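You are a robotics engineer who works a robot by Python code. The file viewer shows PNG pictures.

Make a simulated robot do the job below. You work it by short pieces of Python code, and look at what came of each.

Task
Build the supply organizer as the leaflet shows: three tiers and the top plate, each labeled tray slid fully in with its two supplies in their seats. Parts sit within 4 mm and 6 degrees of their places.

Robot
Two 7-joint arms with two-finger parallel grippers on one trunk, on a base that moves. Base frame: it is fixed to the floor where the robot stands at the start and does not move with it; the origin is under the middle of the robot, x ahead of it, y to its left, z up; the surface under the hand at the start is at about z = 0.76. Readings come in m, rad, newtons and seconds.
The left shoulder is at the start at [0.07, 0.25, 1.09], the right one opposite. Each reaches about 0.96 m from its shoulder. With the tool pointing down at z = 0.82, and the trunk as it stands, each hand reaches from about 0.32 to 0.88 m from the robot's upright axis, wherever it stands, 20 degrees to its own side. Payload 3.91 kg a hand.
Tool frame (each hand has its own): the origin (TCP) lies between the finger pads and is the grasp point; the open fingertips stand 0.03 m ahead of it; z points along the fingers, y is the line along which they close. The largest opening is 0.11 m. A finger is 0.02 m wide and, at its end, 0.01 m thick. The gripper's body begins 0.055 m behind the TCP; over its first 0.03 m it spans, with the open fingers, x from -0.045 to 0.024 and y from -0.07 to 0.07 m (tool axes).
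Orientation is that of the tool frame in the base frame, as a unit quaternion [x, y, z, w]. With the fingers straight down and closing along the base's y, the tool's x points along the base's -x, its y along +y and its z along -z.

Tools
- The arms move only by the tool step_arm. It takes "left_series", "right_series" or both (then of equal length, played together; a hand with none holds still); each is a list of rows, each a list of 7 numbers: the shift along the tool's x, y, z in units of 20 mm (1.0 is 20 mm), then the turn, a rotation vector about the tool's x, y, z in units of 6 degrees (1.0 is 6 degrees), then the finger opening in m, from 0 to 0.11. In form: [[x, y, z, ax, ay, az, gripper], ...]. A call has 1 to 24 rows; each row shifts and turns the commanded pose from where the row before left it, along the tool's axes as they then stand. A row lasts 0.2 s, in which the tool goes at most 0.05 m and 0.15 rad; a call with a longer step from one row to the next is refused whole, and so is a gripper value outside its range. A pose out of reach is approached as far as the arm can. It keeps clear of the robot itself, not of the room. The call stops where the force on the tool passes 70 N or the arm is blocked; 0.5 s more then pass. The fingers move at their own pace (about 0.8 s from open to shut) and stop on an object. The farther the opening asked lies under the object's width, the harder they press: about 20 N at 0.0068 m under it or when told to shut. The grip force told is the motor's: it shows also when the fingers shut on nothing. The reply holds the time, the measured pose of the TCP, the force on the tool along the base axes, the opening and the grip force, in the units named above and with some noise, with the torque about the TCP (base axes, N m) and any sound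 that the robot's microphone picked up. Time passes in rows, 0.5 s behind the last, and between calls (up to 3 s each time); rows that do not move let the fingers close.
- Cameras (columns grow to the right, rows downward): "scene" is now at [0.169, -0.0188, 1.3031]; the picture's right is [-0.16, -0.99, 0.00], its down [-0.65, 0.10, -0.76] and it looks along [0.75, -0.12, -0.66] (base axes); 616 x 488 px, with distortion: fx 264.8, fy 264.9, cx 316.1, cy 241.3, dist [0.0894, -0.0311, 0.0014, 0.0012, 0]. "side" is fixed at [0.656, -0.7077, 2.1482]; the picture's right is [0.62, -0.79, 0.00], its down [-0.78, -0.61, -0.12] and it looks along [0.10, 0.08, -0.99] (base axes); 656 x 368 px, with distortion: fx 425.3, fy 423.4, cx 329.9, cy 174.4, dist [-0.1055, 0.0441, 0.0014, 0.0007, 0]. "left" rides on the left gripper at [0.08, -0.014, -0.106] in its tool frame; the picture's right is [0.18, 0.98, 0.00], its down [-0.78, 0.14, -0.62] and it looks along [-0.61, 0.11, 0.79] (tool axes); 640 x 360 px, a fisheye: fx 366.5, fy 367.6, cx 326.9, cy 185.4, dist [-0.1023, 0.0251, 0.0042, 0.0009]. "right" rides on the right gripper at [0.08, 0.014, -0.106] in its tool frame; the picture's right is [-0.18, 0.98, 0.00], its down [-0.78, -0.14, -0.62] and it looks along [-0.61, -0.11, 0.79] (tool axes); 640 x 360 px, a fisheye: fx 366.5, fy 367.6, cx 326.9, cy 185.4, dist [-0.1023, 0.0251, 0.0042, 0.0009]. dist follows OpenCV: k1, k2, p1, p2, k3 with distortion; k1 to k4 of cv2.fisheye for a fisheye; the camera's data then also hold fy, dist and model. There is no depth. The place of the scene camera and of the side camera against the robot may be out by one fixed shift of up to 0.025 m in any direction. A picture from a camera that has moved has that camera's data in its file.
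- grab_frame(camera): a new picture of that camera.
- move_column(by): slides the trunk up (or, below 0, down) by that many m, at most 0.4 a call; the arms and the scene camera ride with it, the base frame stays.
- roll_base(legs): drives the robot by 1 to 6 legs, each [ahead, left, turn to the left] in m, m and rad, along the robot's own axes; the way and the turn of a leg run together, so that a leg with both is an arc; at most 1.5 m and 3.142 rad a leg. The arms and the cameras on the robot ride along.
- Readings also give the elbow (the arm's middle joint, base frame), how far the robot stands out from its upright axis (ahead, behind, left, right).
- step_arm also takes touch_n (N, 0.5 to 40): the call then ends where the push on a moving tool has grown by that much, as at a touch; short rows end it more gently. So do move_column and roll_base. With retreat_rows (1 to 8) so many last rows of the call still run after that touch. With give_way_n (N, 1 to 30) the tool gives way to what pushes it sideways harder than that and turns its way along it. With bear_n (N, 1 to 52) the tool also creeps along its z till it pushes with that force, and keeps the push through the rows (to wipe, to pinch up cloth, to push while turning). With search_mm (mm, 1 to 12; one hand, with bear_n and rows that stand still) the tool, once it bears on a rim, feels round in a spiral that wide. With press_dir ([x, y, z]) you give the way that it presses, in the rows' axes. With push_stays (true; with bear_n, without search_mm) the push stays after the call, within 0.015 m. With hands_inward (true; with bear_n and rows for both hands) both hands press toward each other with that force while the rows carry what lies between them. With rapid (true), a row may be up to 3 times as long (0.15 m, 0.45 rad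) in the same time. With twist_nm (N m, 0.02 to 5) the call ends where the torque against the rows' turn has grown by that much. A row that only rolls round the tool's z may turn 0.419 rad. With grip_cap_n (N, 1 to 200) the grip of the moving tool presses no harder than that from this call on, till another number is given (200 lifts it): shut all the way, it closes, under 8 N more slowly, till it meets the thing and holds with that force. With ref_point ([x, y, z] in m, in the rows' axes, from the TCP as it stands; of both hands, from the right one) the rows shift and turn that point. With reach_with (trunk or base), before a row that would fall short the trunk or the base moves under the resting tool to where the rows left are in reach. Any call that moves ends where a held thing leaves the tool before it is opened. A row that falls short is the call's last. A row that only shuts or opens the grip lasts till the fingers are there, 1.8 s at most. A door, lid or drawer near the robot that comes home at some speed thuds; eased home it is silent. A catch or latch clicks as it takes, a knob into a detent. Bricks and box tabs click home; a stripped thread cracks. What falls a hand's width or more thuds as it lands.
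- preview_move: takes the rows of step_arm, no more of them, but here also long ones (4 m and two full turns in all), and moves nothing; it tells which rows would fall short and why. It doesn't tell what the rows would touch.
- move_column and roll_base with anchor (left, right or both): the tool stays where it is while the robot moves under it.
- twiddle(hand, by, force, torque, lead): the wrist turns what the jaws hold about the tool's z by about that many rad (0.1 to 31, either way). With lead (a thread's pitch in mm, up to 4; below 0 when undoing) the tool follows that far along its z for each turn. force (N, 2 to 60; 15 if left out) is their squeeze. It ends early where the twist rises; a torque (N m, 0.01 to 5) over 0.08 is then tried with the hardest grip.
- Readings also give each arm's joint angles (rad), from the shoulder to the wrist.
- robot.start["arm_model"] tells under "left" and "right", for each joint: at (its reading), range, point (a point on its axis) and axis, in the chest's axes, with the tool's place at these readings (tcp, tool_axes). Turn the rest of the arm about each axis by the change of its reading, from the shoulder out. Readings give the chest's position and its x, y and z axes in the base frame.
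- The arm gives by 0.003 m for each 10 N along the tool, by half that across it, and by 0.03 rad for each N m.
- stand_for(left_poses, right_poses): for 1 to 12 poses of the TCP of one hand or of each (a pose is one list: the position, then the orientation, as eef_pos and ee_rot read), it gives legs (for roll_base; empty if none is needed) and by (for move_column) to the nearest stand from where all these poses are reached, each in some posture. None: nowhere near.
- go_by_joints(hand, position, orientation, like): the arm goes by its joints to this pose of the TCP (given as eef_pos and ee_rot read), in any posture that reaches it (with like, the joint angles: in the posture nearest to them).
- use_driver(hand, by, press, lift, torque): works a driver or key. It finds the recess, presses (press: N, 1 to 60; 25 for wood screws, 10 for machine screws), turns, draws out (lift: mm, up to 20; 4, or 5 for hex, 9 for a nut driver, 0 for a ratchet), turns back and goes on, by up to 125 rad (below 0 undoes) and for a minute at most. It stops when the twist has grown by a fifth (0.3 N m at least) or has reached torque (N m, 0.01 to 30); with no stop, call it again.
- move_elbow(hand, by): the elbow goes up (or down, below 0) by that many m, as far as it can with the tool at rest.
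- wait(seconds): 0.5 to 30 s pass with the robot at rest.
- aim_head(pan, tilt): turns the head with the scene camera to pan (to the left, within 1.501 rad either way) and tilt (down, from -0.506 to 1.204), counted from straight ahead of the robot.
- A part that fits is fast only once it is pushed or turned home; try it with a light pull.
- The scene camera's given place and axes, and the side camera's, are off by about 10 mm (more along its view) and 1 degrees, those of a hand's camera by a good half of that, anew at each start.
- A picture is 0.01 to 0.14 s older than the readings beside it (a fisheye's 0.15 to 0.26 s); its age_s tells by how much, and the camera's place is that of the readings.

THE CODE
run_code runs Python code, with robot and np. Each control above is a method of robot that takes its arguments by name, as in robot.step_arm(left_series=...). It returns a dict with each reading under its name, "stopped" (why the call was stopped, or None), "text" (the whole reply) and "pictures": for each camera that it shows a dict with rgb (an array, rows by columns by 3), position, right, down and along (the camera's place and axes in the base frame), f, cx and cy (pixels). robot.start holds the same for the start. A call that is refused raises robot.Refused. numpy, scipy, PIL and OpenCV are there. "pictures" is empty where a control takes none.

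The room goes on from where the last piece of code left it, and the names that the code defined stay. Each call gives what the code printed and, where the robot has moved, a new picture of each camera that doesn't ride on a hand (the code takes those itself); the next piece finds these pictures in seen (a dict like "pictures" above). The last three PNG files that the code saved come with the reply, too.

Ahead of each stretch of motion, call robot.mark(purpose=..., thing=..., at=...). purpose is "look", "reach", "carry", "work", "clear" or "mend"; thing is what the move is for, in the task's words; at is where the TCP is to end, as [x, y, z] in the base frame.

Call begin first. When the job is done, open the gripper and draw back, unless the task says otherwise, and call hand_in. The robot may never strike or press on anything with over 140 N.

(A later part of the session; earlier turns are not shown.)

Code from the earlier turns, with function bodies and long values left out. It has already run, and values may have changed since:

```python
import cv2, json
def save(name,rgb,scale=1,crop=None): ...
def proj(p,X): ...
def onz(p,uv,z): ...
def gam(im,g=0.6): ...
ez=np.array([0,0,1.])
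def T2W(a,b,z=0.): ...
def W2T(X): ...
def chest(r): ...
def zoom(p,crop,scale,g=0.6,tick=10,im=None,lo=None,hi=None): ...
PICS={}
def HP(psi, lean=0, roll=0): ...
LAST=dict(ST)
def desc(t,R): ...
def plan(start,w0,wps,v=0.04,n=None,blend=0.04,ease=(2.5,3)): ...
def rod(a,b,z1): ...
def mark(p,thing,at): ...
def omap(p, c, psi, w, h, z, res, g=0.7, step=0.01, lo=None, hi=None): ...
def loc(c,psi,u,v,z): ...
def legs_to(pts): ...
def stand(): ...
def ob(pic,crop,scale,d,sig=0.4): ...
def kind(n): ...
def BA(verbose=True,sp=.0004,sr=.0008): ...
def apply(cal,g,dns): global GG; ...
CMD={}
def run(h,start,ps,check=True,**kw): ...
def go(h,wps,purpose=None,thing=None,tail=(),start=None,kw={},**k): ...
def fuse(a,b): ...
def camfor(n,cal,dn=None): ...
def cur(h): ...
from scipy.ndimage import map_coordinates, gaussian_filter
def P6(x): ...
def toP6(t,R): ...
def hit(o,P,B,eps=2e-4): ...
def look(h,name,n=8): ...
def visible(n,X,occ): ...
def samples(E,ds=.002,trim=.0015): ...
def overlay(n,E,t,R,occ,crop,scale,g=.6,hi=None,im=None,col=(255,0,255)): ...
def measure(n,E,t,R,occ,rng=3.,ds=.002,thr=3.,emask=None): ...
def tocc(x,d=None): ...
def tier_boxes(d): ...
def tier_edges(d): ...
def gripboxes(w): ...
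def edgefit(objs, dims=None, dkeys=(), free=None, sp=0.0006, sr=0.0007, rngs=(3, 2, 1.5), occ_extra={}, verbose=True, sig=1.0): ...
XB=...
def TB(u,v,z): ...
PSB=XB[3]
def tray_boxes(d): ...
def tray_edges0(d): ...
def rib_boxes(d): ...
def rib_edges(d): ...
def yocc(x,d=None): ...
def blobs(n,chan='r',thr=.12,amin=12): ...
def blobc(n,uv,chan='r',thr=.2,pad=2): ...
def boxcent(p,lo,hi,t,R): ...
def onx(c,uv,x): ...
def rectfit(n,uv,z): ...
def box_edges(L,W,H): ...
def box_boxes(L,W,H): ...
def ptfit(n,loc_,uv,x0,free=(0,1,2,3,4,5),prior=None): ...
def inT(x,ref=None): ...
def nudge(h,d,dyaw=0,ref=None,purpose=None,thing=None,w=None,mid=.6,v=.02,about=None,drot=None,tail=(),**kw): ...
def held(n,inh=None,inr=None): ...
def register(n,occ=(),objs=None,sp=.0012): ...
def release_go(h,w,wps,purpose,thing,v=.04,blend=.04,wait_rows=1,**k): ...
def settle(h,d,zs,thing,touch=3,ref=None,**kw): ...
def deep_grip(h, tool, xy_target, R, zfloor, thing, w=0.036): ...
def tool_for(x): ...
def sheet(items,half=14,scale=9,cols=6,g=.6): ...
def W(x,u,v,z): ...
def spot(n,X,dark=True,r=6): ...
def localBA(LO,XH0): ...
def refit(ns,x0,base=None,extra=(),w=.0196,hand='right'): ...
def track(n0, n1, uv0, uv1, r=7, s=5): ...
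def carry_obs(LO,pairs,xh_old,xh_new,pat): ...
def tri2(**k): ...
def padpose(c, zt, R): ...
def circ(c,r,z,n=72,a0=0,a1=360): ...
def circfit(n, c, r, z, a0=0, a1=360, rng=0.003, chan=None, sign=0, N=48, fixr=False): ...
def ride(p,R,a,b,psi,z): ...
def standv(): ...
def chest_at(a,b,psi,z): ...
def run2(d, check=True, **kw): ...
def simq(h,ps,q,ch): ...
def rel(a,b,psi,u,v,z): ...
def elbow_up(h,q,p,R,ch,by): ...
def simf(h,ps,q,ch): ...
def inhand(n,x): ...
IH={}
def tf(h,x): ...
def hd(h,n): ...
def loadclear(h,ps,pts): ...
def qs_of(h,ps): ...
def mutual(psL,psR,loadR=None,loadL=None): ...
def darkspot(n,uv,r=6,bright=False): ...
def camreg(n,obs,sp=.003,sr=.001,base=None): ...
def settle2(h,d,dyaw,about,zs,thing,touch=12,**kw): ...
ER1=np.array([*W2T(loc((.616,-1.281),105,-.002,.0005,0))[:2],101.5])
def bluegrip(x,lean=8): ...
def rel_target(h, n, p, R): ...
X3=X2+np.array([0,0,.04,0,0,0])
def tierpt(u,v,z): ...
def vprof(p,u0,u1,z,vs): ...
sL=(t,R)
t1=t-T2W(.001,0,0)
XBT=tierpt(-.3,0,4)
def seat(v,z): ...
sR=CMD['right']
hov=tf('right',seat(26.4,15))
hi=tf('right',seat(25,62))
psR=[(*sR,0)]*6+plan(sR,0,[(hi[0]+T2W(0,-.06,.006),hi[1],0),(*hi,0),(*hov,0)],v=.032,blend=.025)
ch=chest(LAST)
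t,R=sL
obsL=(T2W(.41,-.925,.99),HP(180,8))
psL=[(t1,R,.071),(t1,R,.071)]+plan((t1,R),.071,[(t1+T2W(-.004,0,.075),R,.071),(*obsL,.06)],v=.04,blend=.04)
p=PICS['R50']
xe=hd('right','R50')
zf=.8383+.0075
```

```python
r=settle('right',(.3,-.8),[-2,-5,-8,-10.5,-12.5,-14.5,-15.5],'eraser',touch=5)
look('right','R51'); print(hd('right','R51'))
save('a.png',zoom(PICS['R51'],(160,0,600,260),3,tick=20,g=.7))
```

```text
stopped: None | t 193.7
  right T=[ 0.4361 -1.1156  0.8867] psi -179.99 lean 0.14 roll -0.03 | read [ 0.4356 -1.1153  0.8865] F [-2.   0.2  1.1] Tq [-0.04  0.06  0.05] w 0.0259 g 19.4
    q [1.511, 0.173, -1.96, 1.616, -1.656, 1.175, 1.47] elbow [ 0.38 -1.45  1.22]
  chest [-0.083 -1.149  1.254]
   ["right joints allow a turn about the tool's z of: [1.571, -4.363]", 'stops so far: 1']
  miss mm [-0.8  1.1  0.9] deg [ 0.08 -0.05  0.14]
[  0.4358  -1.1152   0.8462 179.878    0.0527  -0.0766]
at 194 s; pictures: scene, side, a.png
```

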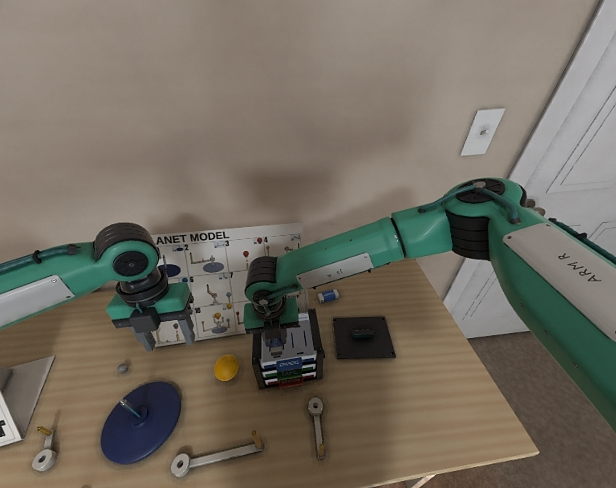

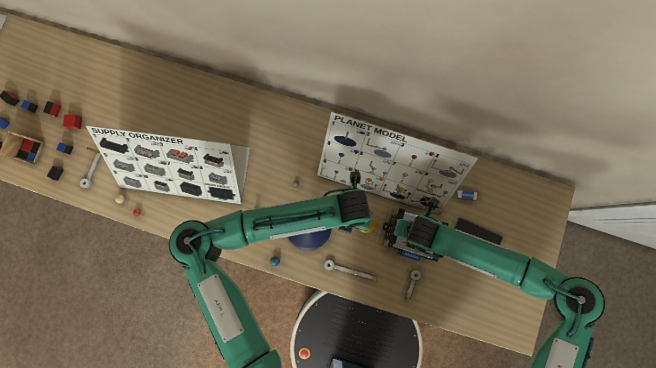

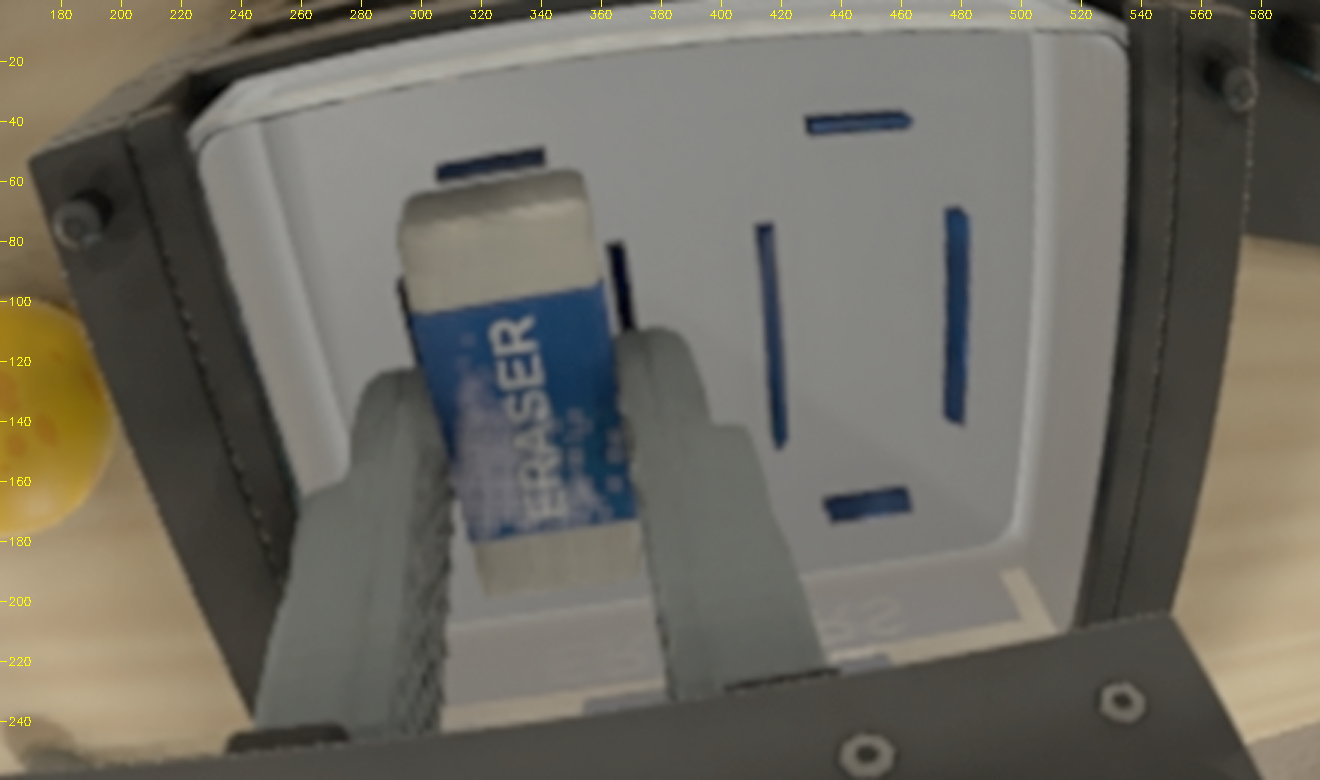

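```python
t,R=CMD['right']; sR=(t,R); t1=t+ez*.0007; Re=HP(ER1[2])
psR=[(t1,R,.032),(t1,R,.032)]+plan((t1,R),.032,[(t1+ez*.07,R,.032),(T2W(.50,-1.295,.95),HP(-222),.044),(T2W(ER1[0],ER1[1]-.004,.885),Re,.046),(T2W(ER1[0],ER1[1],.845),Re,.046)],v=.038,blend=.035)
o=simf('right',psR+[(T2W(ER1[0],ER1[1],.796),Re,.04)],np.array(LAST['right_joint angles']),chest(LAST)); print(len(psR),o); print([np.round(W2T(a),3).tolist() for a,b,_ in psR])
if min(o[3].values(),default=1)>.018 and o[1]<.001:
    mark('reach','eraser',psR[-1][0]); r=run('right',sR,psR)
    look('right','R52'); look('left','L52'); look('scene','C52')
    save('a.png',np.hstack([omap(PICS['R52'],ER1[:2],ER1[2],.05,.09,z,.00012) for z in(.759,.774)])); save('b.png',zoom(PICS['L52'],(440,0,640,200),5,tick=20,g=.6))
```

```text
17 (array([ 1.3451,  0.2814, -1.9486,  1.0083, -1.523 ,  1.0833,  2.1248]), 0.0002, 0.58, {'fore': 0.028, 'wrist': 0.03, 'body': 0.037, 'finger': 0.055}, array([ 0.36, -1.49,  1.16]))
[[0.437, -1.117, 0.886], [0.437, -1.117, 0.886], [0.437, -1.117, 0.898], [0.437, -1.117, 0.925], [0.443, -1.134, 0.955], [0.455, -1.166, 0.955], [0.466, -1.199, 0.953], [0.478, -1.232, 0.952], [0.489, -1.265, 0.951], [0.504, -1.289, 0.947], [0.526, -1.293, 0.935], [0.551, -1.292, 0.922], [0.575, -1.29, 0.908], [0.599, -1.288, 0.894], [0.616, -1.286, 0.872], [0.616, -1.284, 0.852], [0.616, -1.283, 0.845]]
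stopped: None | t 198.0
  right T=[ 0.616  -1.2818  0.8459] psi 101.47 lean 0.00 roll 0.25 | read [ 0.6152 -1.2806  0.8455] F [0.2 0.3 0. ] Tq [ 0.02 -0.02 -0.03] w 0.0456 g 0.1
    q [1.44, 0.319, -1.95, 1.117, -1.499, 1.14, 2.175] elbow [ 0.37 -1.51  1.19]
  chest [-0.082 -1.152  1.25 ]
   ["right joints allow a turn about the tool's z of: [0.873, -5.061]", 'stops so far: 1']
  miss mm [-0.   1.2  0.9] deg [-0.05  0.24 -0.03]
at 198 s; pictures: scene, side, a.png, b.png
```

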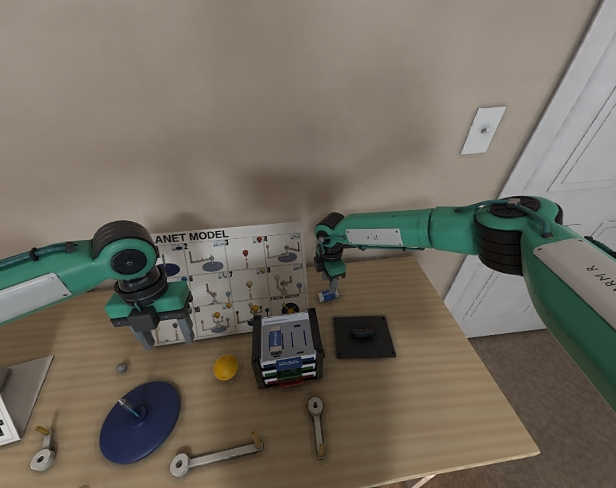

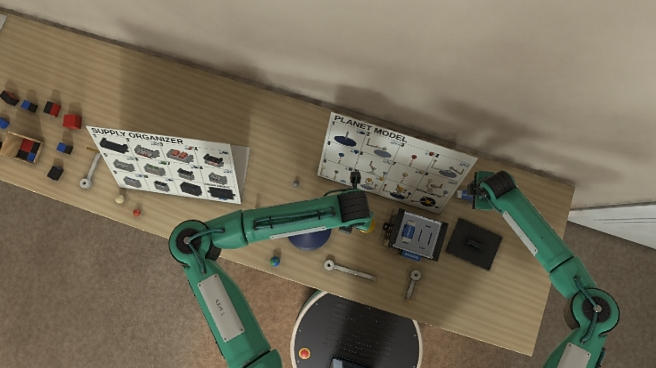

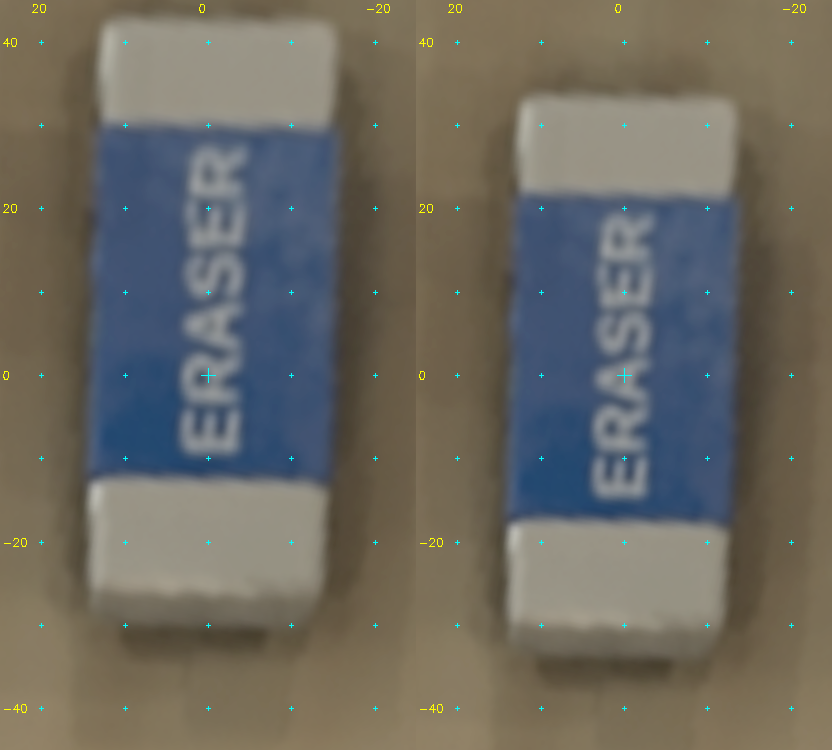

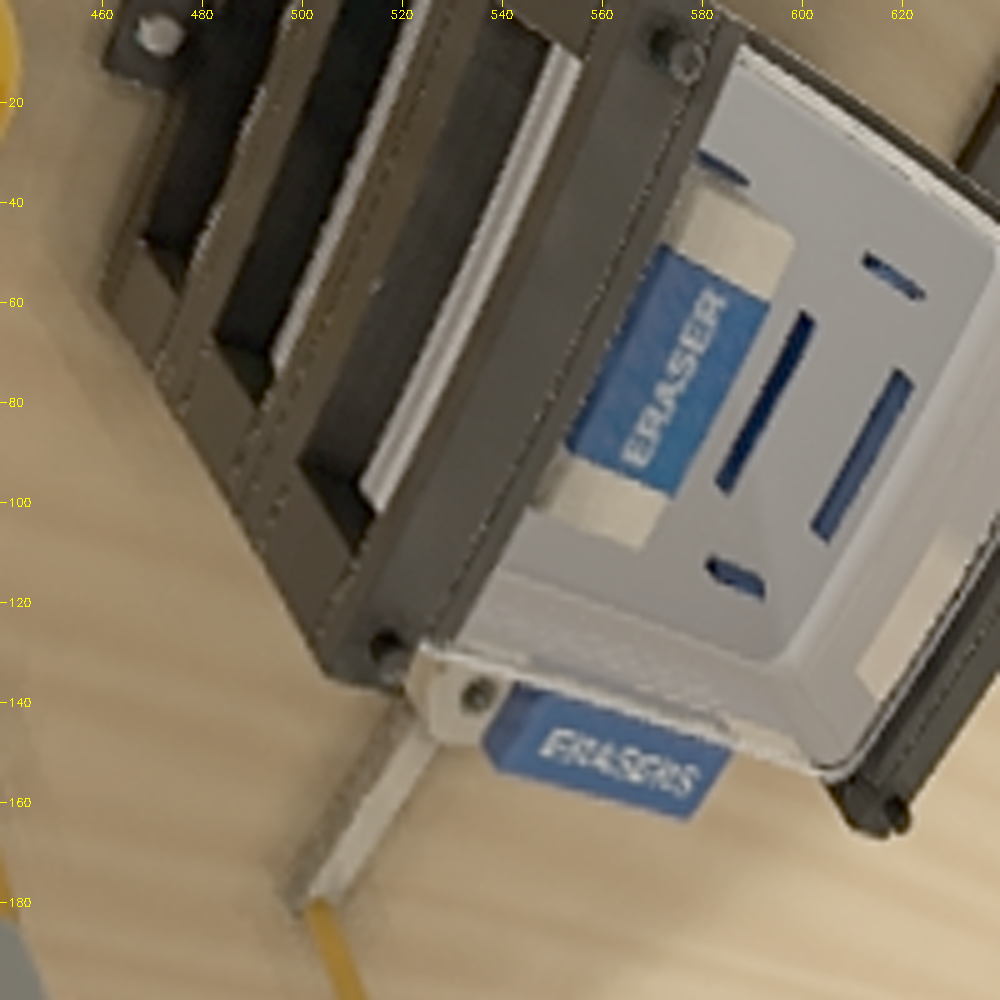

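```python
c=W2T(loc(ER1[:2],ER1[2],.002,0,0)); ER1=np.array([c[0],c[1],100.3]); ge=T2W(c[0],c[1],.798); Re=HP(ER1[2])
sR=CMD['right']; pR,QR=rel_target('right','R52',ge,Re)
r=go('right',[(pR+ez*.022,QR,.044),(pR,QR,.04)],'reach','eraser',tail=[0.],v=.026,blend=.01)
look('right','R53')
save('a.png',np.hstack([omap(PICS['R53'],ER1[:2],ER1[2],.05,.09,z,.00012) for z in(.7735,.7755)]))
```

```text
stopped: None | t 199.8
  right T=[ 0.6151 -1.2821  0.7998] psi 100.14 lean 0.25 roll -0.22 | read [ 0.6145 -1.2812  0.7986] F [ 0.2 -1.1 -0.3] Tq [-0.02  0.02 -0.01] w 0.0256 g 19.8
    q [1.363, 0.286, -1.957, 1.035, -1.52, 1.08, 2.166] elbow [ 0.36 -1.5   1.16]
  chest [-0.082 -1.152  1.25 ]
   ["right joints allow a turn about the tool's z of: [0.873, -5.061]", 'stops so far: 1']
  miss mm [-0.5  0.2  2.7] deg [ 0.25  0.07 -0.2 ]
at 200 s; pictures: scene, side, a.png
```

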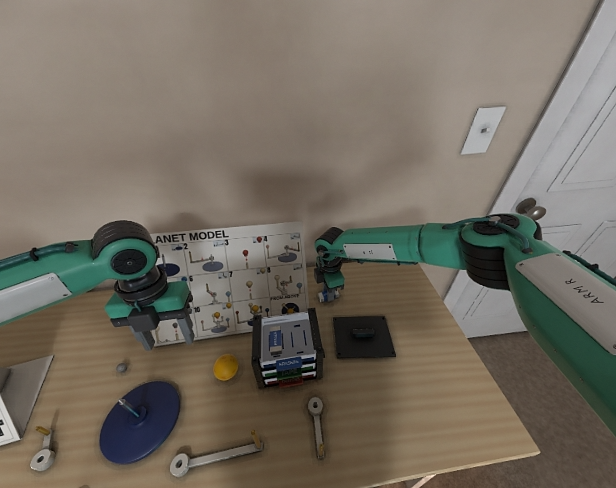

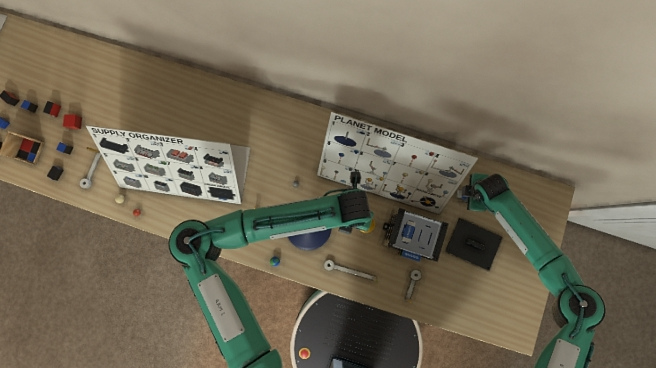

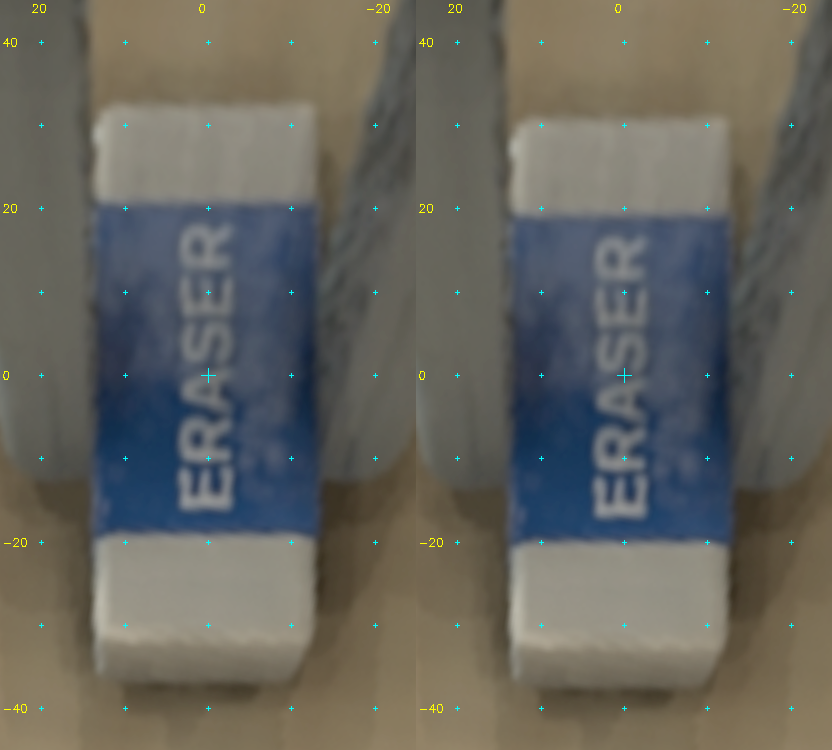

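```python
c=W2T(loc(ER1[:2],ER1[2],0.,.0002,0)); IH['right']=inhand('R53',[c[0],c[1],.7595,100.2,0,0]); print(IH['right'][0])
XBT=tierpt(0,-1,4)
sR=CMD['right']; hov=tf('right',seat(-26.7,16)); hi=tf('right',seat(-27,62))
psR=plan(sR,0,[(sR[0]+T2W(0,-.004,.06),sR[1],0),(T2W(.51,-1.295,.95),HP(-225),0),(*hi,0),(*hov,0)],v=.038,blend=.03)
EP=np.array([(u,v,0) for u in(-.032,0,.032) for v in(-.013,.013)])
o=simf('right',psR,np.array(LAST['right_joint angles']),chest(LAST)); lc=loadclear('right',psR,EP); print(len(psR),o,lc); print([np.round(W2T(a+b@IH['right'][0]),3).tolist() for a,b,_ in psR])
if min(o[3].values(),default=1)>.018 and o[1]<.001 and lc>.018:
    mark('carry','eraser',psR[-1][0]); r=run('right',sR,psR)
    look('right','R54'); look('left','L54'); xe=hd('right','R54'); print(xe); p=PICS['R54']
    save('a.png',zoom(p,(40,0,480,260),3,tick=20,g=.7))
    save('b.png',np.hstack([omap(p,XB[:2],PSB,.11,.09,z,.00016,g=.8) for z in(.8474,xe[2]+.015)]))
```

```text
[-0.0007 -0.0003  0.0403]
15 (array([ 1.5589,  0.3087, -1.97  ,  1.7299, -1.645 ,  1.1709,  1.441 ]), 0.0001, 0.6, {'fore': 0.032, 'wrist': 0.03, 'body': 0.036, 'finger': 0.063}, array([ 0.37, -1.51,  1.24])) 0.04311443296795384
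[[0.616, -1.282, 0.769], [0.616, -1.284, 0.796], [0.602, -1.287, 0.829], [0.578, -1.289, 0.85], [0.554, -1.291, 0.871], [0.53, -1.293, 0.892], [0.509, -1.289, 0.907], [0.495, -1.27, 0.909], [0.483, -1.248, 0.909], [0.47, -1.227, 0.909], [0.457, -1.205, 0.908], [0.444, -1.184, 0.908], [0.436, -1.17, 0.889], [0.436, -1.17, 0.869], [0.436, -1.17, 0.862]]
stopped: None | t 203.2
  right T=[ 0.4348 -1.1697  0.9018] psi 179.70 lean 0.19 roll -0.32 | read [ 0.435  -1.1698  0.901 ] F [ 0.3 -0.4 -0.6] Tq [-0.02  0.02  0.03] w 0.0255 g 19.9
    q [1.559, 0.309, -1.97, 1.738, -1.653, 1.169, 1.449] elbow [ 0.37 -1.51  1.24]
  chest [-0.083 -1.151  1.25 ]
   ["right joints allow a turn about the tool's z of: [1.571, -4.363]", 'stops so far: 1']
  miss mm [-2.5  0.5 -0.3] deg [ 0.1  -0.06  0.02]
[  0.4339  -1.1691   0.8615 179.7648   0.064   -0.0998]
at 203 s; pictures: scene, side, a.png, b.png
```

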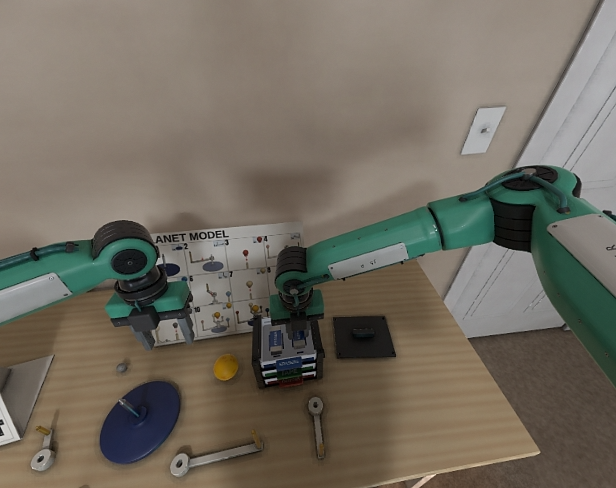

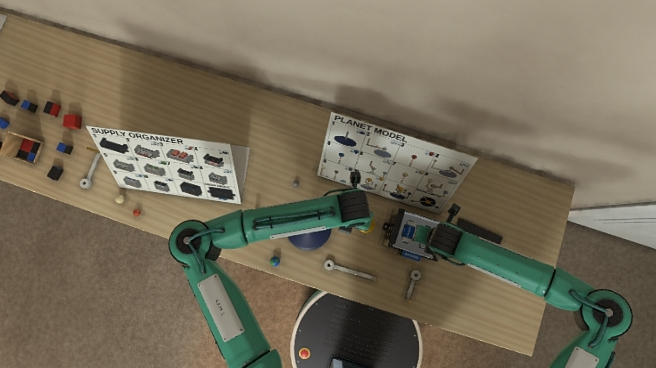

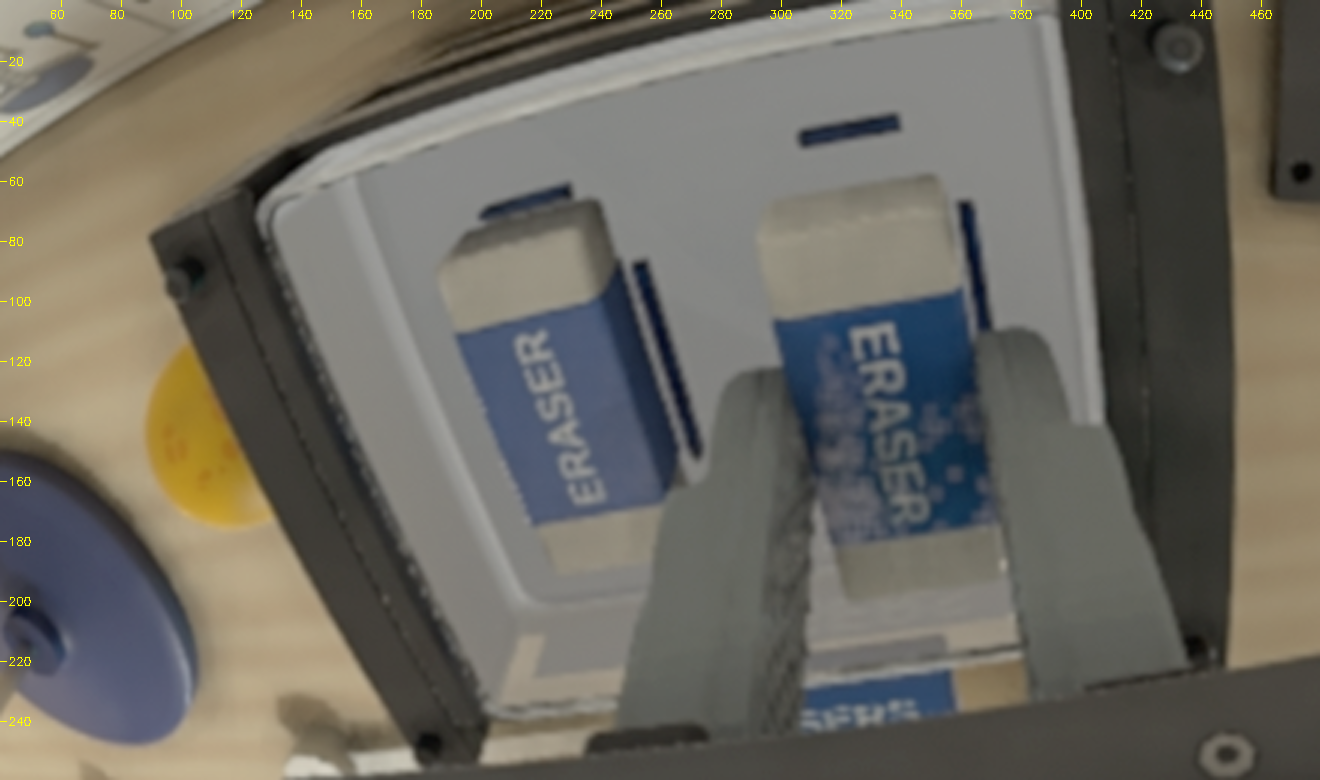

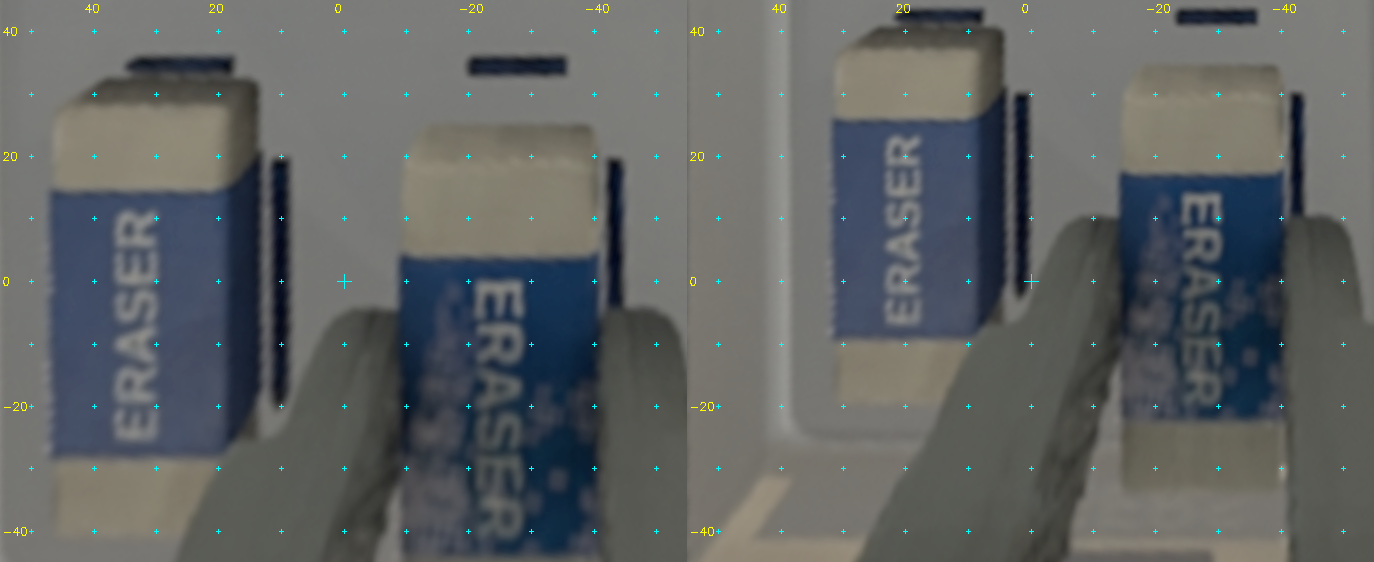

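```python
r=settle('right',(2.4,-.7),[-2.5,-6,-9,-11.5,-13.5,-15.3,-17],'eraser',touch=5)
look('right','R55'); print(hd('right','R55'))
save('a.png',zoom(PICS['R55'],(40,0,480,260),3,tick=20,g=.7))
save('b.png',np.hstack([omap(PICS['R55'],XB[:2],PSB,.11,.09,z,.00016,g=.8) for z in(.8474,.8474+.015)]))
```

```text
stopped: stopped in row 7 (right hand): the force on the tool changed by as much as was asked; the commanded pose now lies on the row's line, as far along as the tool got | t 205.3
  right T=[ 0.4372 -1.1707  0.8901] psi 179.72 lean 0.31 roll -0.33 | read [ 0.4373 -1.1695  0.8891] F [-3.  -0.1  0.4] Tq [-0.    0.04 -0.03] w 0.0255 g 19.9
    q [1.538, 0.304, -1.977, 1.714, -1.665, 1.157, 1.438] elbow [ 0.37 -1.51  1.23]
  chest [-0.082 -1.153  1.249]
   ["right joints allow a turn about the tool's z of: [1.571, -4.363]", 'stops so far: 1', "stopped in row 7 (right hand): the force on the tool changed by as much as was asked; the commanded pose now lies on the row's line, as far along as the tool got"]
  miss mm [-2.4  0.2  5. ] deg [0.11 0.06 0.04]
[  0.4363  -1.1702   0.8498 179.7783  -0.06    -0.1104]
at 205 s; pictures: scene, side, a.png, b.png
```

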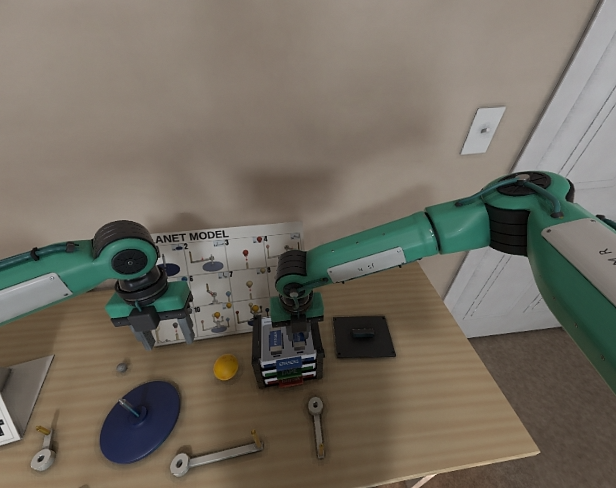

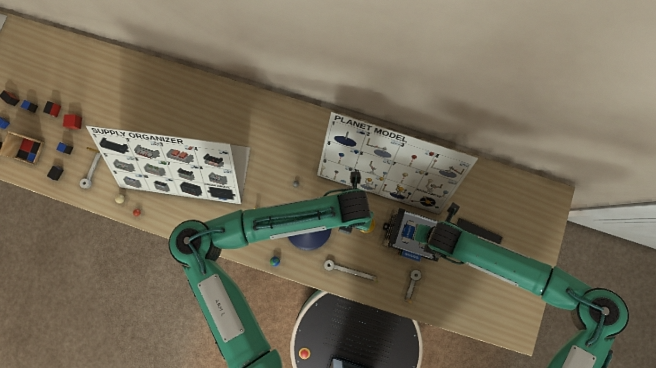

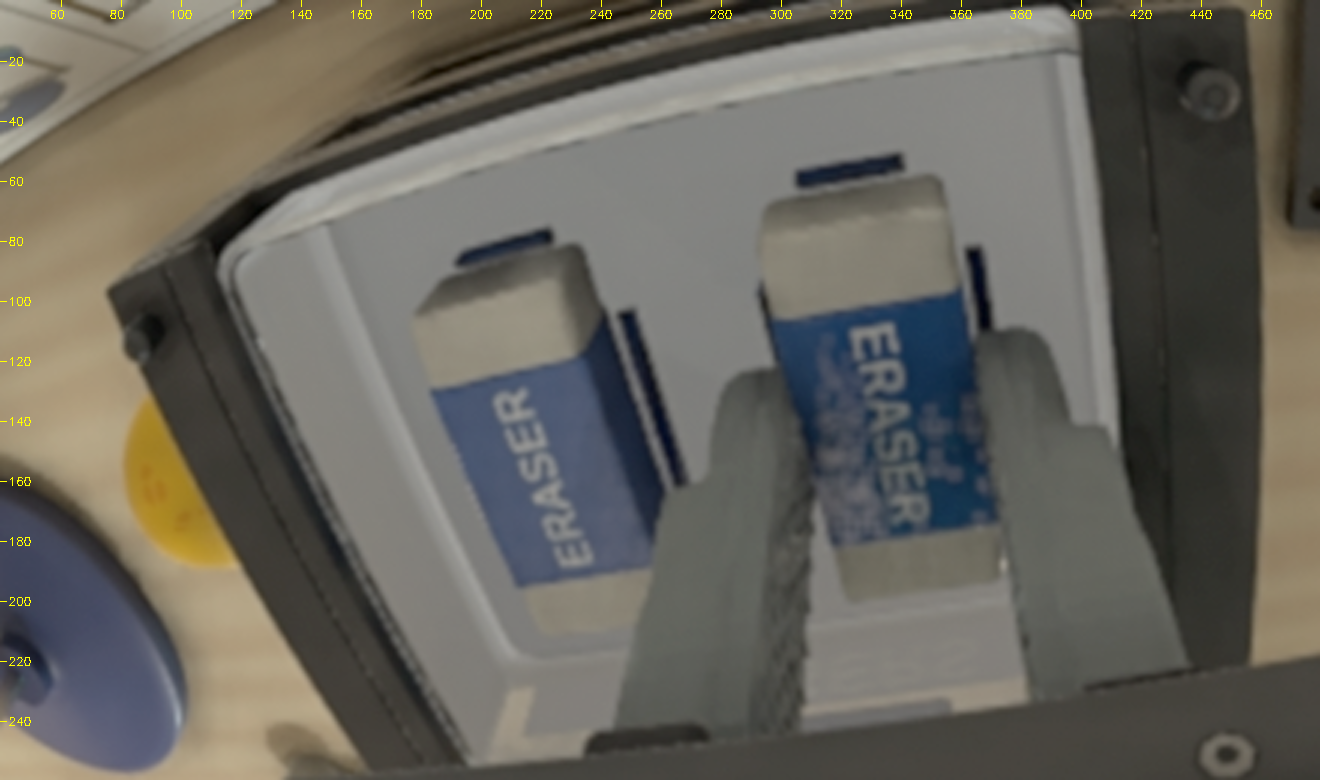

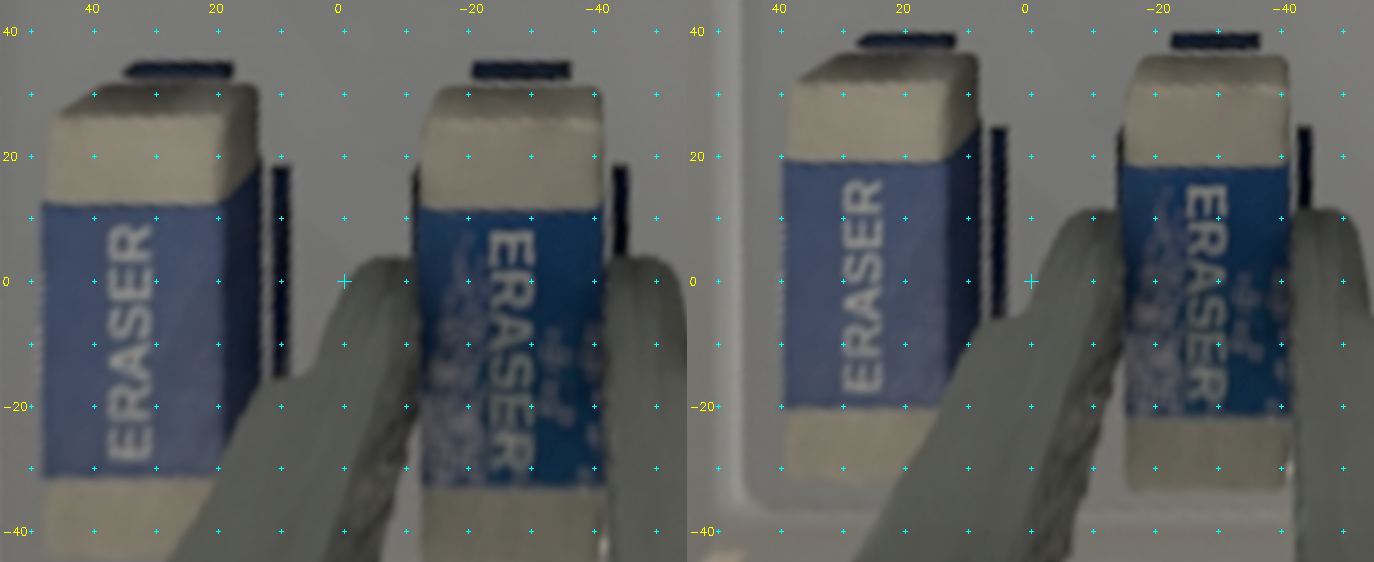

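```python
def edge1(n,P0,P1,dirv,z,rng=2.5,chan=(1,0,-1)):
    # mean profile across a straight edge given in tier mm (about XB) on plane z; returns offset along dirv
    p=PICS[n]; im=p['rgb'].astype(float)@np.array(chan,float); s=np.arange(-rng,rng+.01,.05); P0=np.array(P0,float); P1=np.array(P1,float); out=[]
    for k in np.linspace(0,1,25):
        q=(P0*(1-k)+P1*k)[None]+s[:,None]*np.array(dirv)[None]; X=np.array([TB(a/1000,b/1000,z) for a,b in q]); uv=proj(p,X); out.append(map_coordinates(im,[uv[:,1],uv[:,0]],order=3))
    g=np.abs(np.gradient(np.mean(out,0))); w=np.clip(g-g.max()*.4,0,None); return float((w*s).sum()/w.sum())
z=.8624
for nm,n,v0,a,b in(('seated','R55',26,19.3,-20.2),('held','R55',-28,18.3,-21.8)):
    e1=a+edge1(n,(a,v0-9),(a,v0+9),(1,0),z); e2=b+edge1(n,(b,v0-5),(b,v0+9),(1,0),z); print(nm,round(e1,2),round(e2,2),round(e1-e2,2))
for n,uv in(('R50',[(197.8,64.3),(556.8,21.7)]),('R51',[(184.8,75.3),(573.3,29.3)]),('R54',[(99,95.3),(433.3,16)]),('R55',[(85.5,115),(444.3,31.7)])):
    L=[np.linalg.norm(np.subtract(*onz(PICS[n],uv,zz))) for zz in(.88,.895)]; zp=.88+.015*(L[0]-.141)/(L[0]-L[1]); print(n,'pin z',round(zp,4),'tcp above pins',round(PICS[n]['tool'][0][2]-zp,4))
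save('a.png',np.hstack([zoom(PICS[k],(280,40,390,130),6,tick=10,g=.7) for k in('R51','R55')]))
look('left','L55'); save('b.png',zoom(PICS['L55'],(520,0,640,150),7,tick=20,g=.7))
```

```text
seated 19.09 -20.36 39.45
held 18.23 -21.81 40.03
R50 pin z 0.8874 tcp above pins 0.013
R51 pin z 0.8862 tcp above pins 0.0004
R54 pin z 0.8858 tcp above pins 0.0161
R55 pin z 0.8876 tcp above pins 0.0025
at 205 s; pictures: a.png, b.png
```

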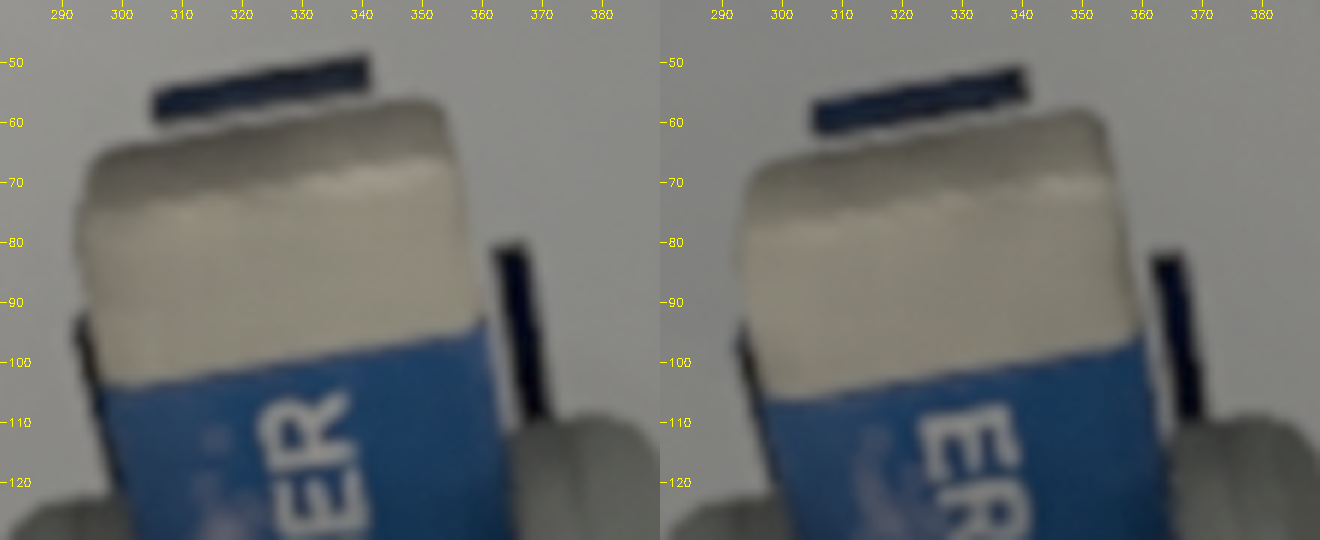

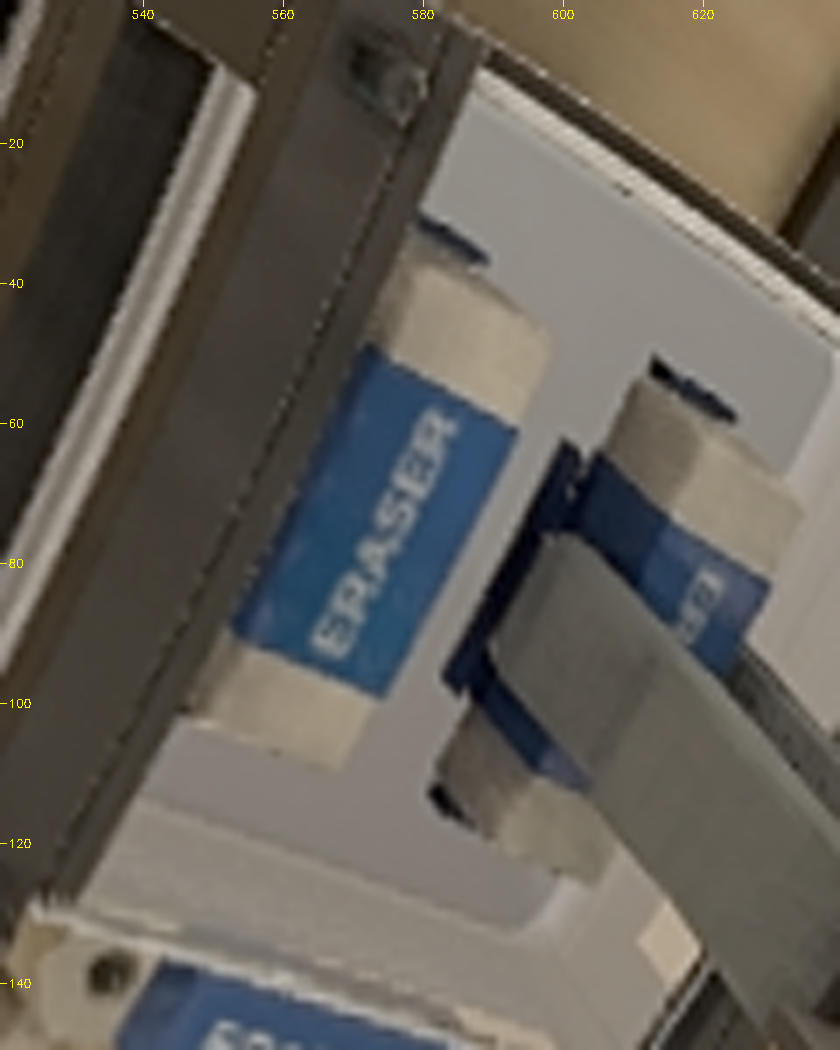

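```python
t,R=cur('right'); mark('clear','eraser',t); r=run('right',(t,R),[(t,R,.032)])
look('right','R56'); look('left','L56')
for nm,n,v0,a,b in(('seated','R56',26,19.3,-20.2),('new','R56',-28,19,-20.5)):
    e1=a+edge1(n,(a,v0-9),(a,v0+9),(1,0),.8624); e2=b+edge1(n,(b,v0-5),(b,v0+9),(1,0),.8624); print(nm,round(e1,2),round(e2,2),round(e1-e2,2))
save('a.png',np.hstack([zoom(PICS[k],(280,40,390,210),6,tick=10,g=.7) for k in('R55','R56')]))
save('b.png',np.hstack([zoom(PICS[k],(540,20,640,140),6.5,tick=20,g=.7) for k in('L55','L56')]))
```

```text
stopped: None | t 206.2
  right T=[ 0.4389 -1.171   0.8895] psi 179.78 lean 0.38 roll -0.31 | read [ 0.438  -1.1711  0.8893] F [ 0.5  0.5 -1. ] Tq [ 0.01  0.02 -0.01] w 0.0315 g 0.1
    q [1.538, 0.305, -1.977, 1.712, -1.663, 1.159, 1.435] elbow [ 0.37 -1.5   1.23]
  chest [-0.082 -1.153  1.249]
   ["right joints allow a turn about the tool's z of: [1.571, -4.363]", 'stops so far: 1']
  miss mm [ 1.7 -0.3 -0.6] deg [-0.02  0.07  0.07]
seated 19.13 -20.23 39.36
new 18.87 -20.3 39.17
at 206 s; pictures: scene, side, a.png, b.png
```

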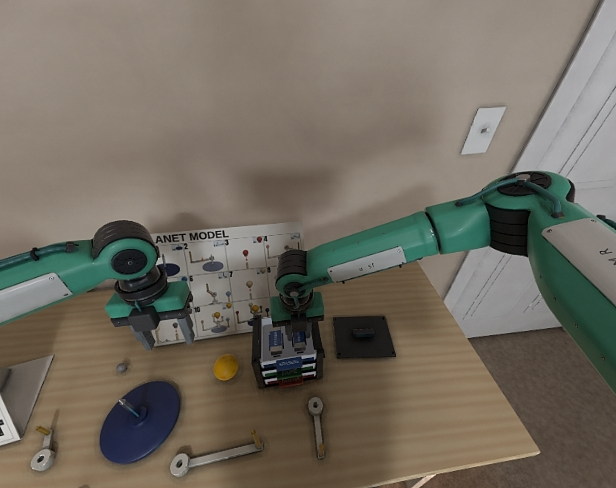

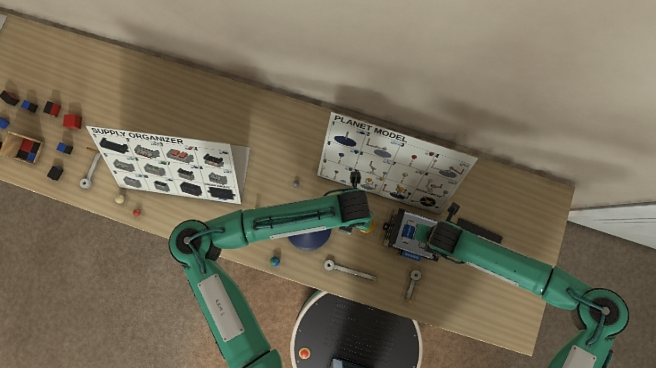

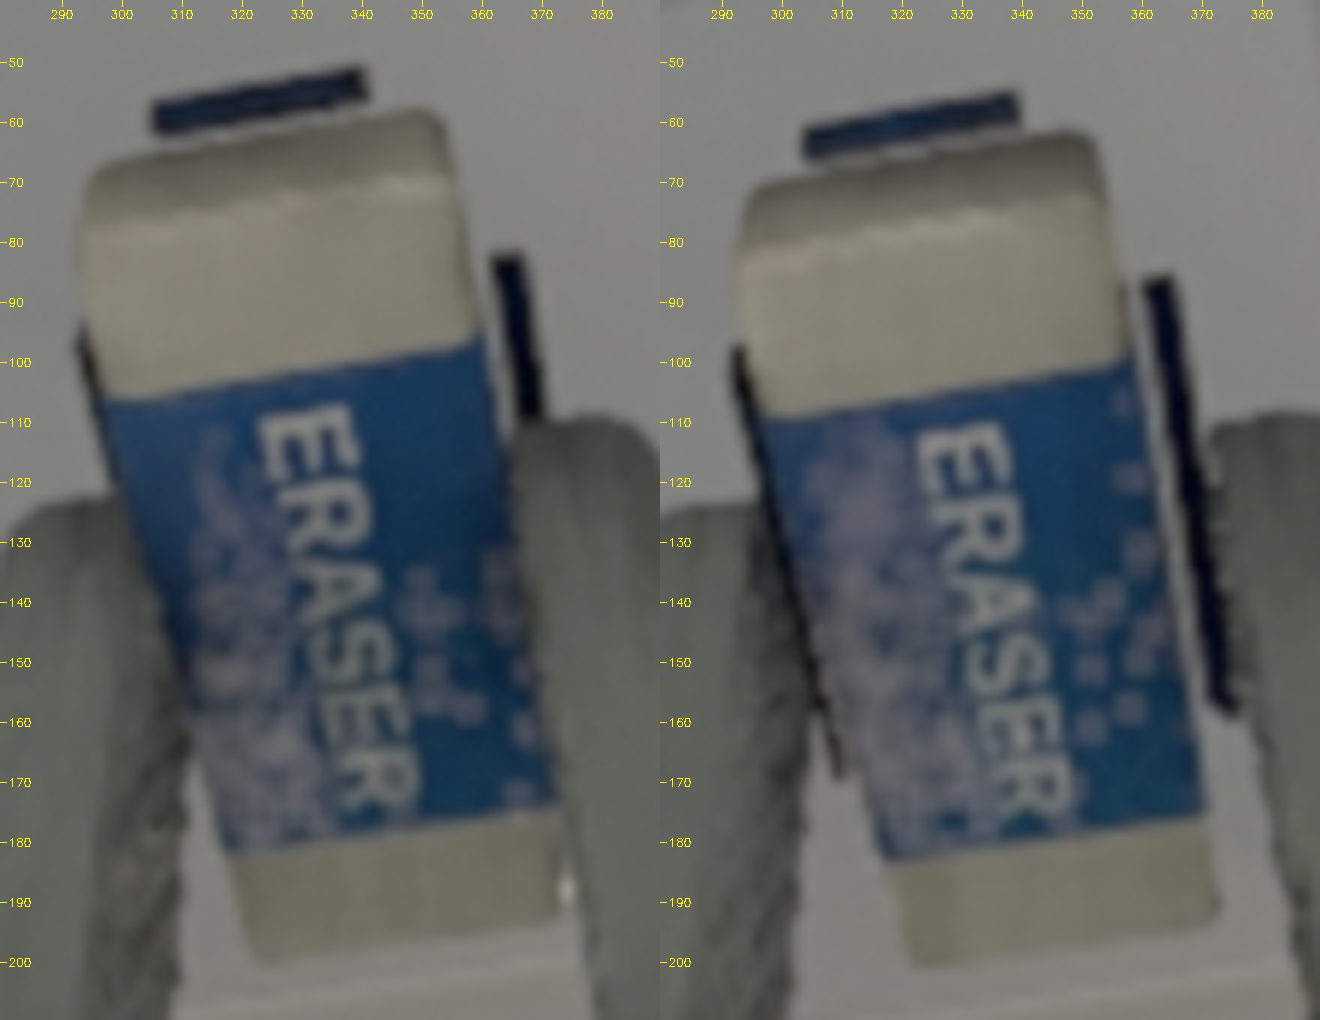

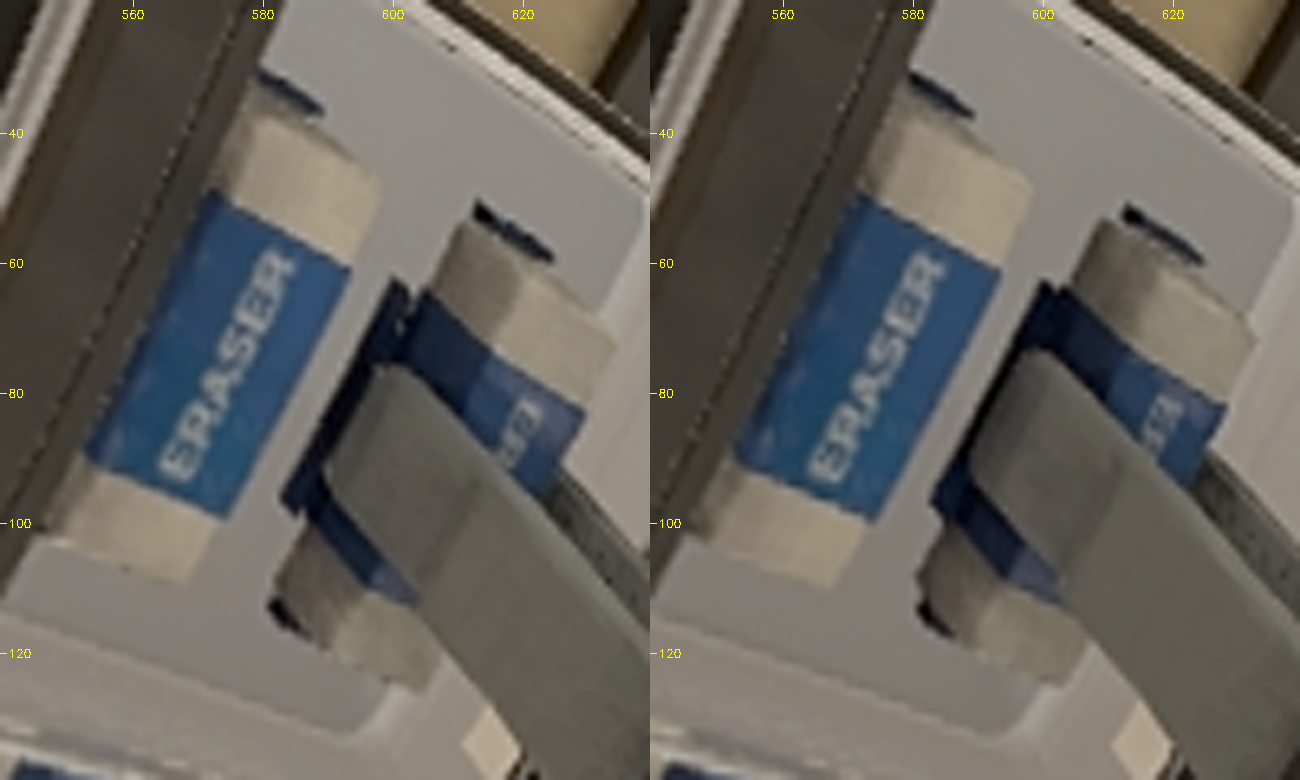

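```python
PC=np.array([.4675,-1.3497,.7655,-6.6,0,0])
ns=['R26','R35','L35','R9','R4','R44']
tiles=[]
for n in ns:
    uv=proj(PICS[n],W(PC,0,0,10))[0]; d_=np.linalg.norm(PICS[n]['position']-W(PC,0,0,10)); h_=int(.055/d_*367); x,y=np.round(uv).astype(int); print(n,uv,h_)
    im=np.pad(PICS[n]['rgb'],((200,200),(200,200),(0,0)))[y+200-h_:y+200+h_,x+200-h_:x+200+h_].astype(np.float32)
    tiles.append(cv2.resize(gam(np.clip(im/110,0,1)*255,.7),(420,420),interpolation=cv2.INTER_CUBIC))
save('a.png',np.vstack([np.hstack(tiles[:3]),np.hstack(tiles[3:])]))
save('b.png',np.hstack([omap(PICS[n],PC[:2],PC[3],.18,.14,z,.00028,g=.7,hi=120) for n,z in(('R35',.7655),('R35',.785))]))
save('c.png',np.vstack([zoom(PICS['C36'],(140,280,380,460),5,tick=0,g=.9)]))
```

```text
R26 [117.4844 176.5273] 61
R35 [279.565   56.5191] 44
L35 [34.6805 47.0744] 34
R9 [346.2315 183.9077] 61
R4 [448.9672  -1.6824] 33
R44 [521.2378  11.5643] 76
at 206 s; pictures: a.png, b.png, c.png
```

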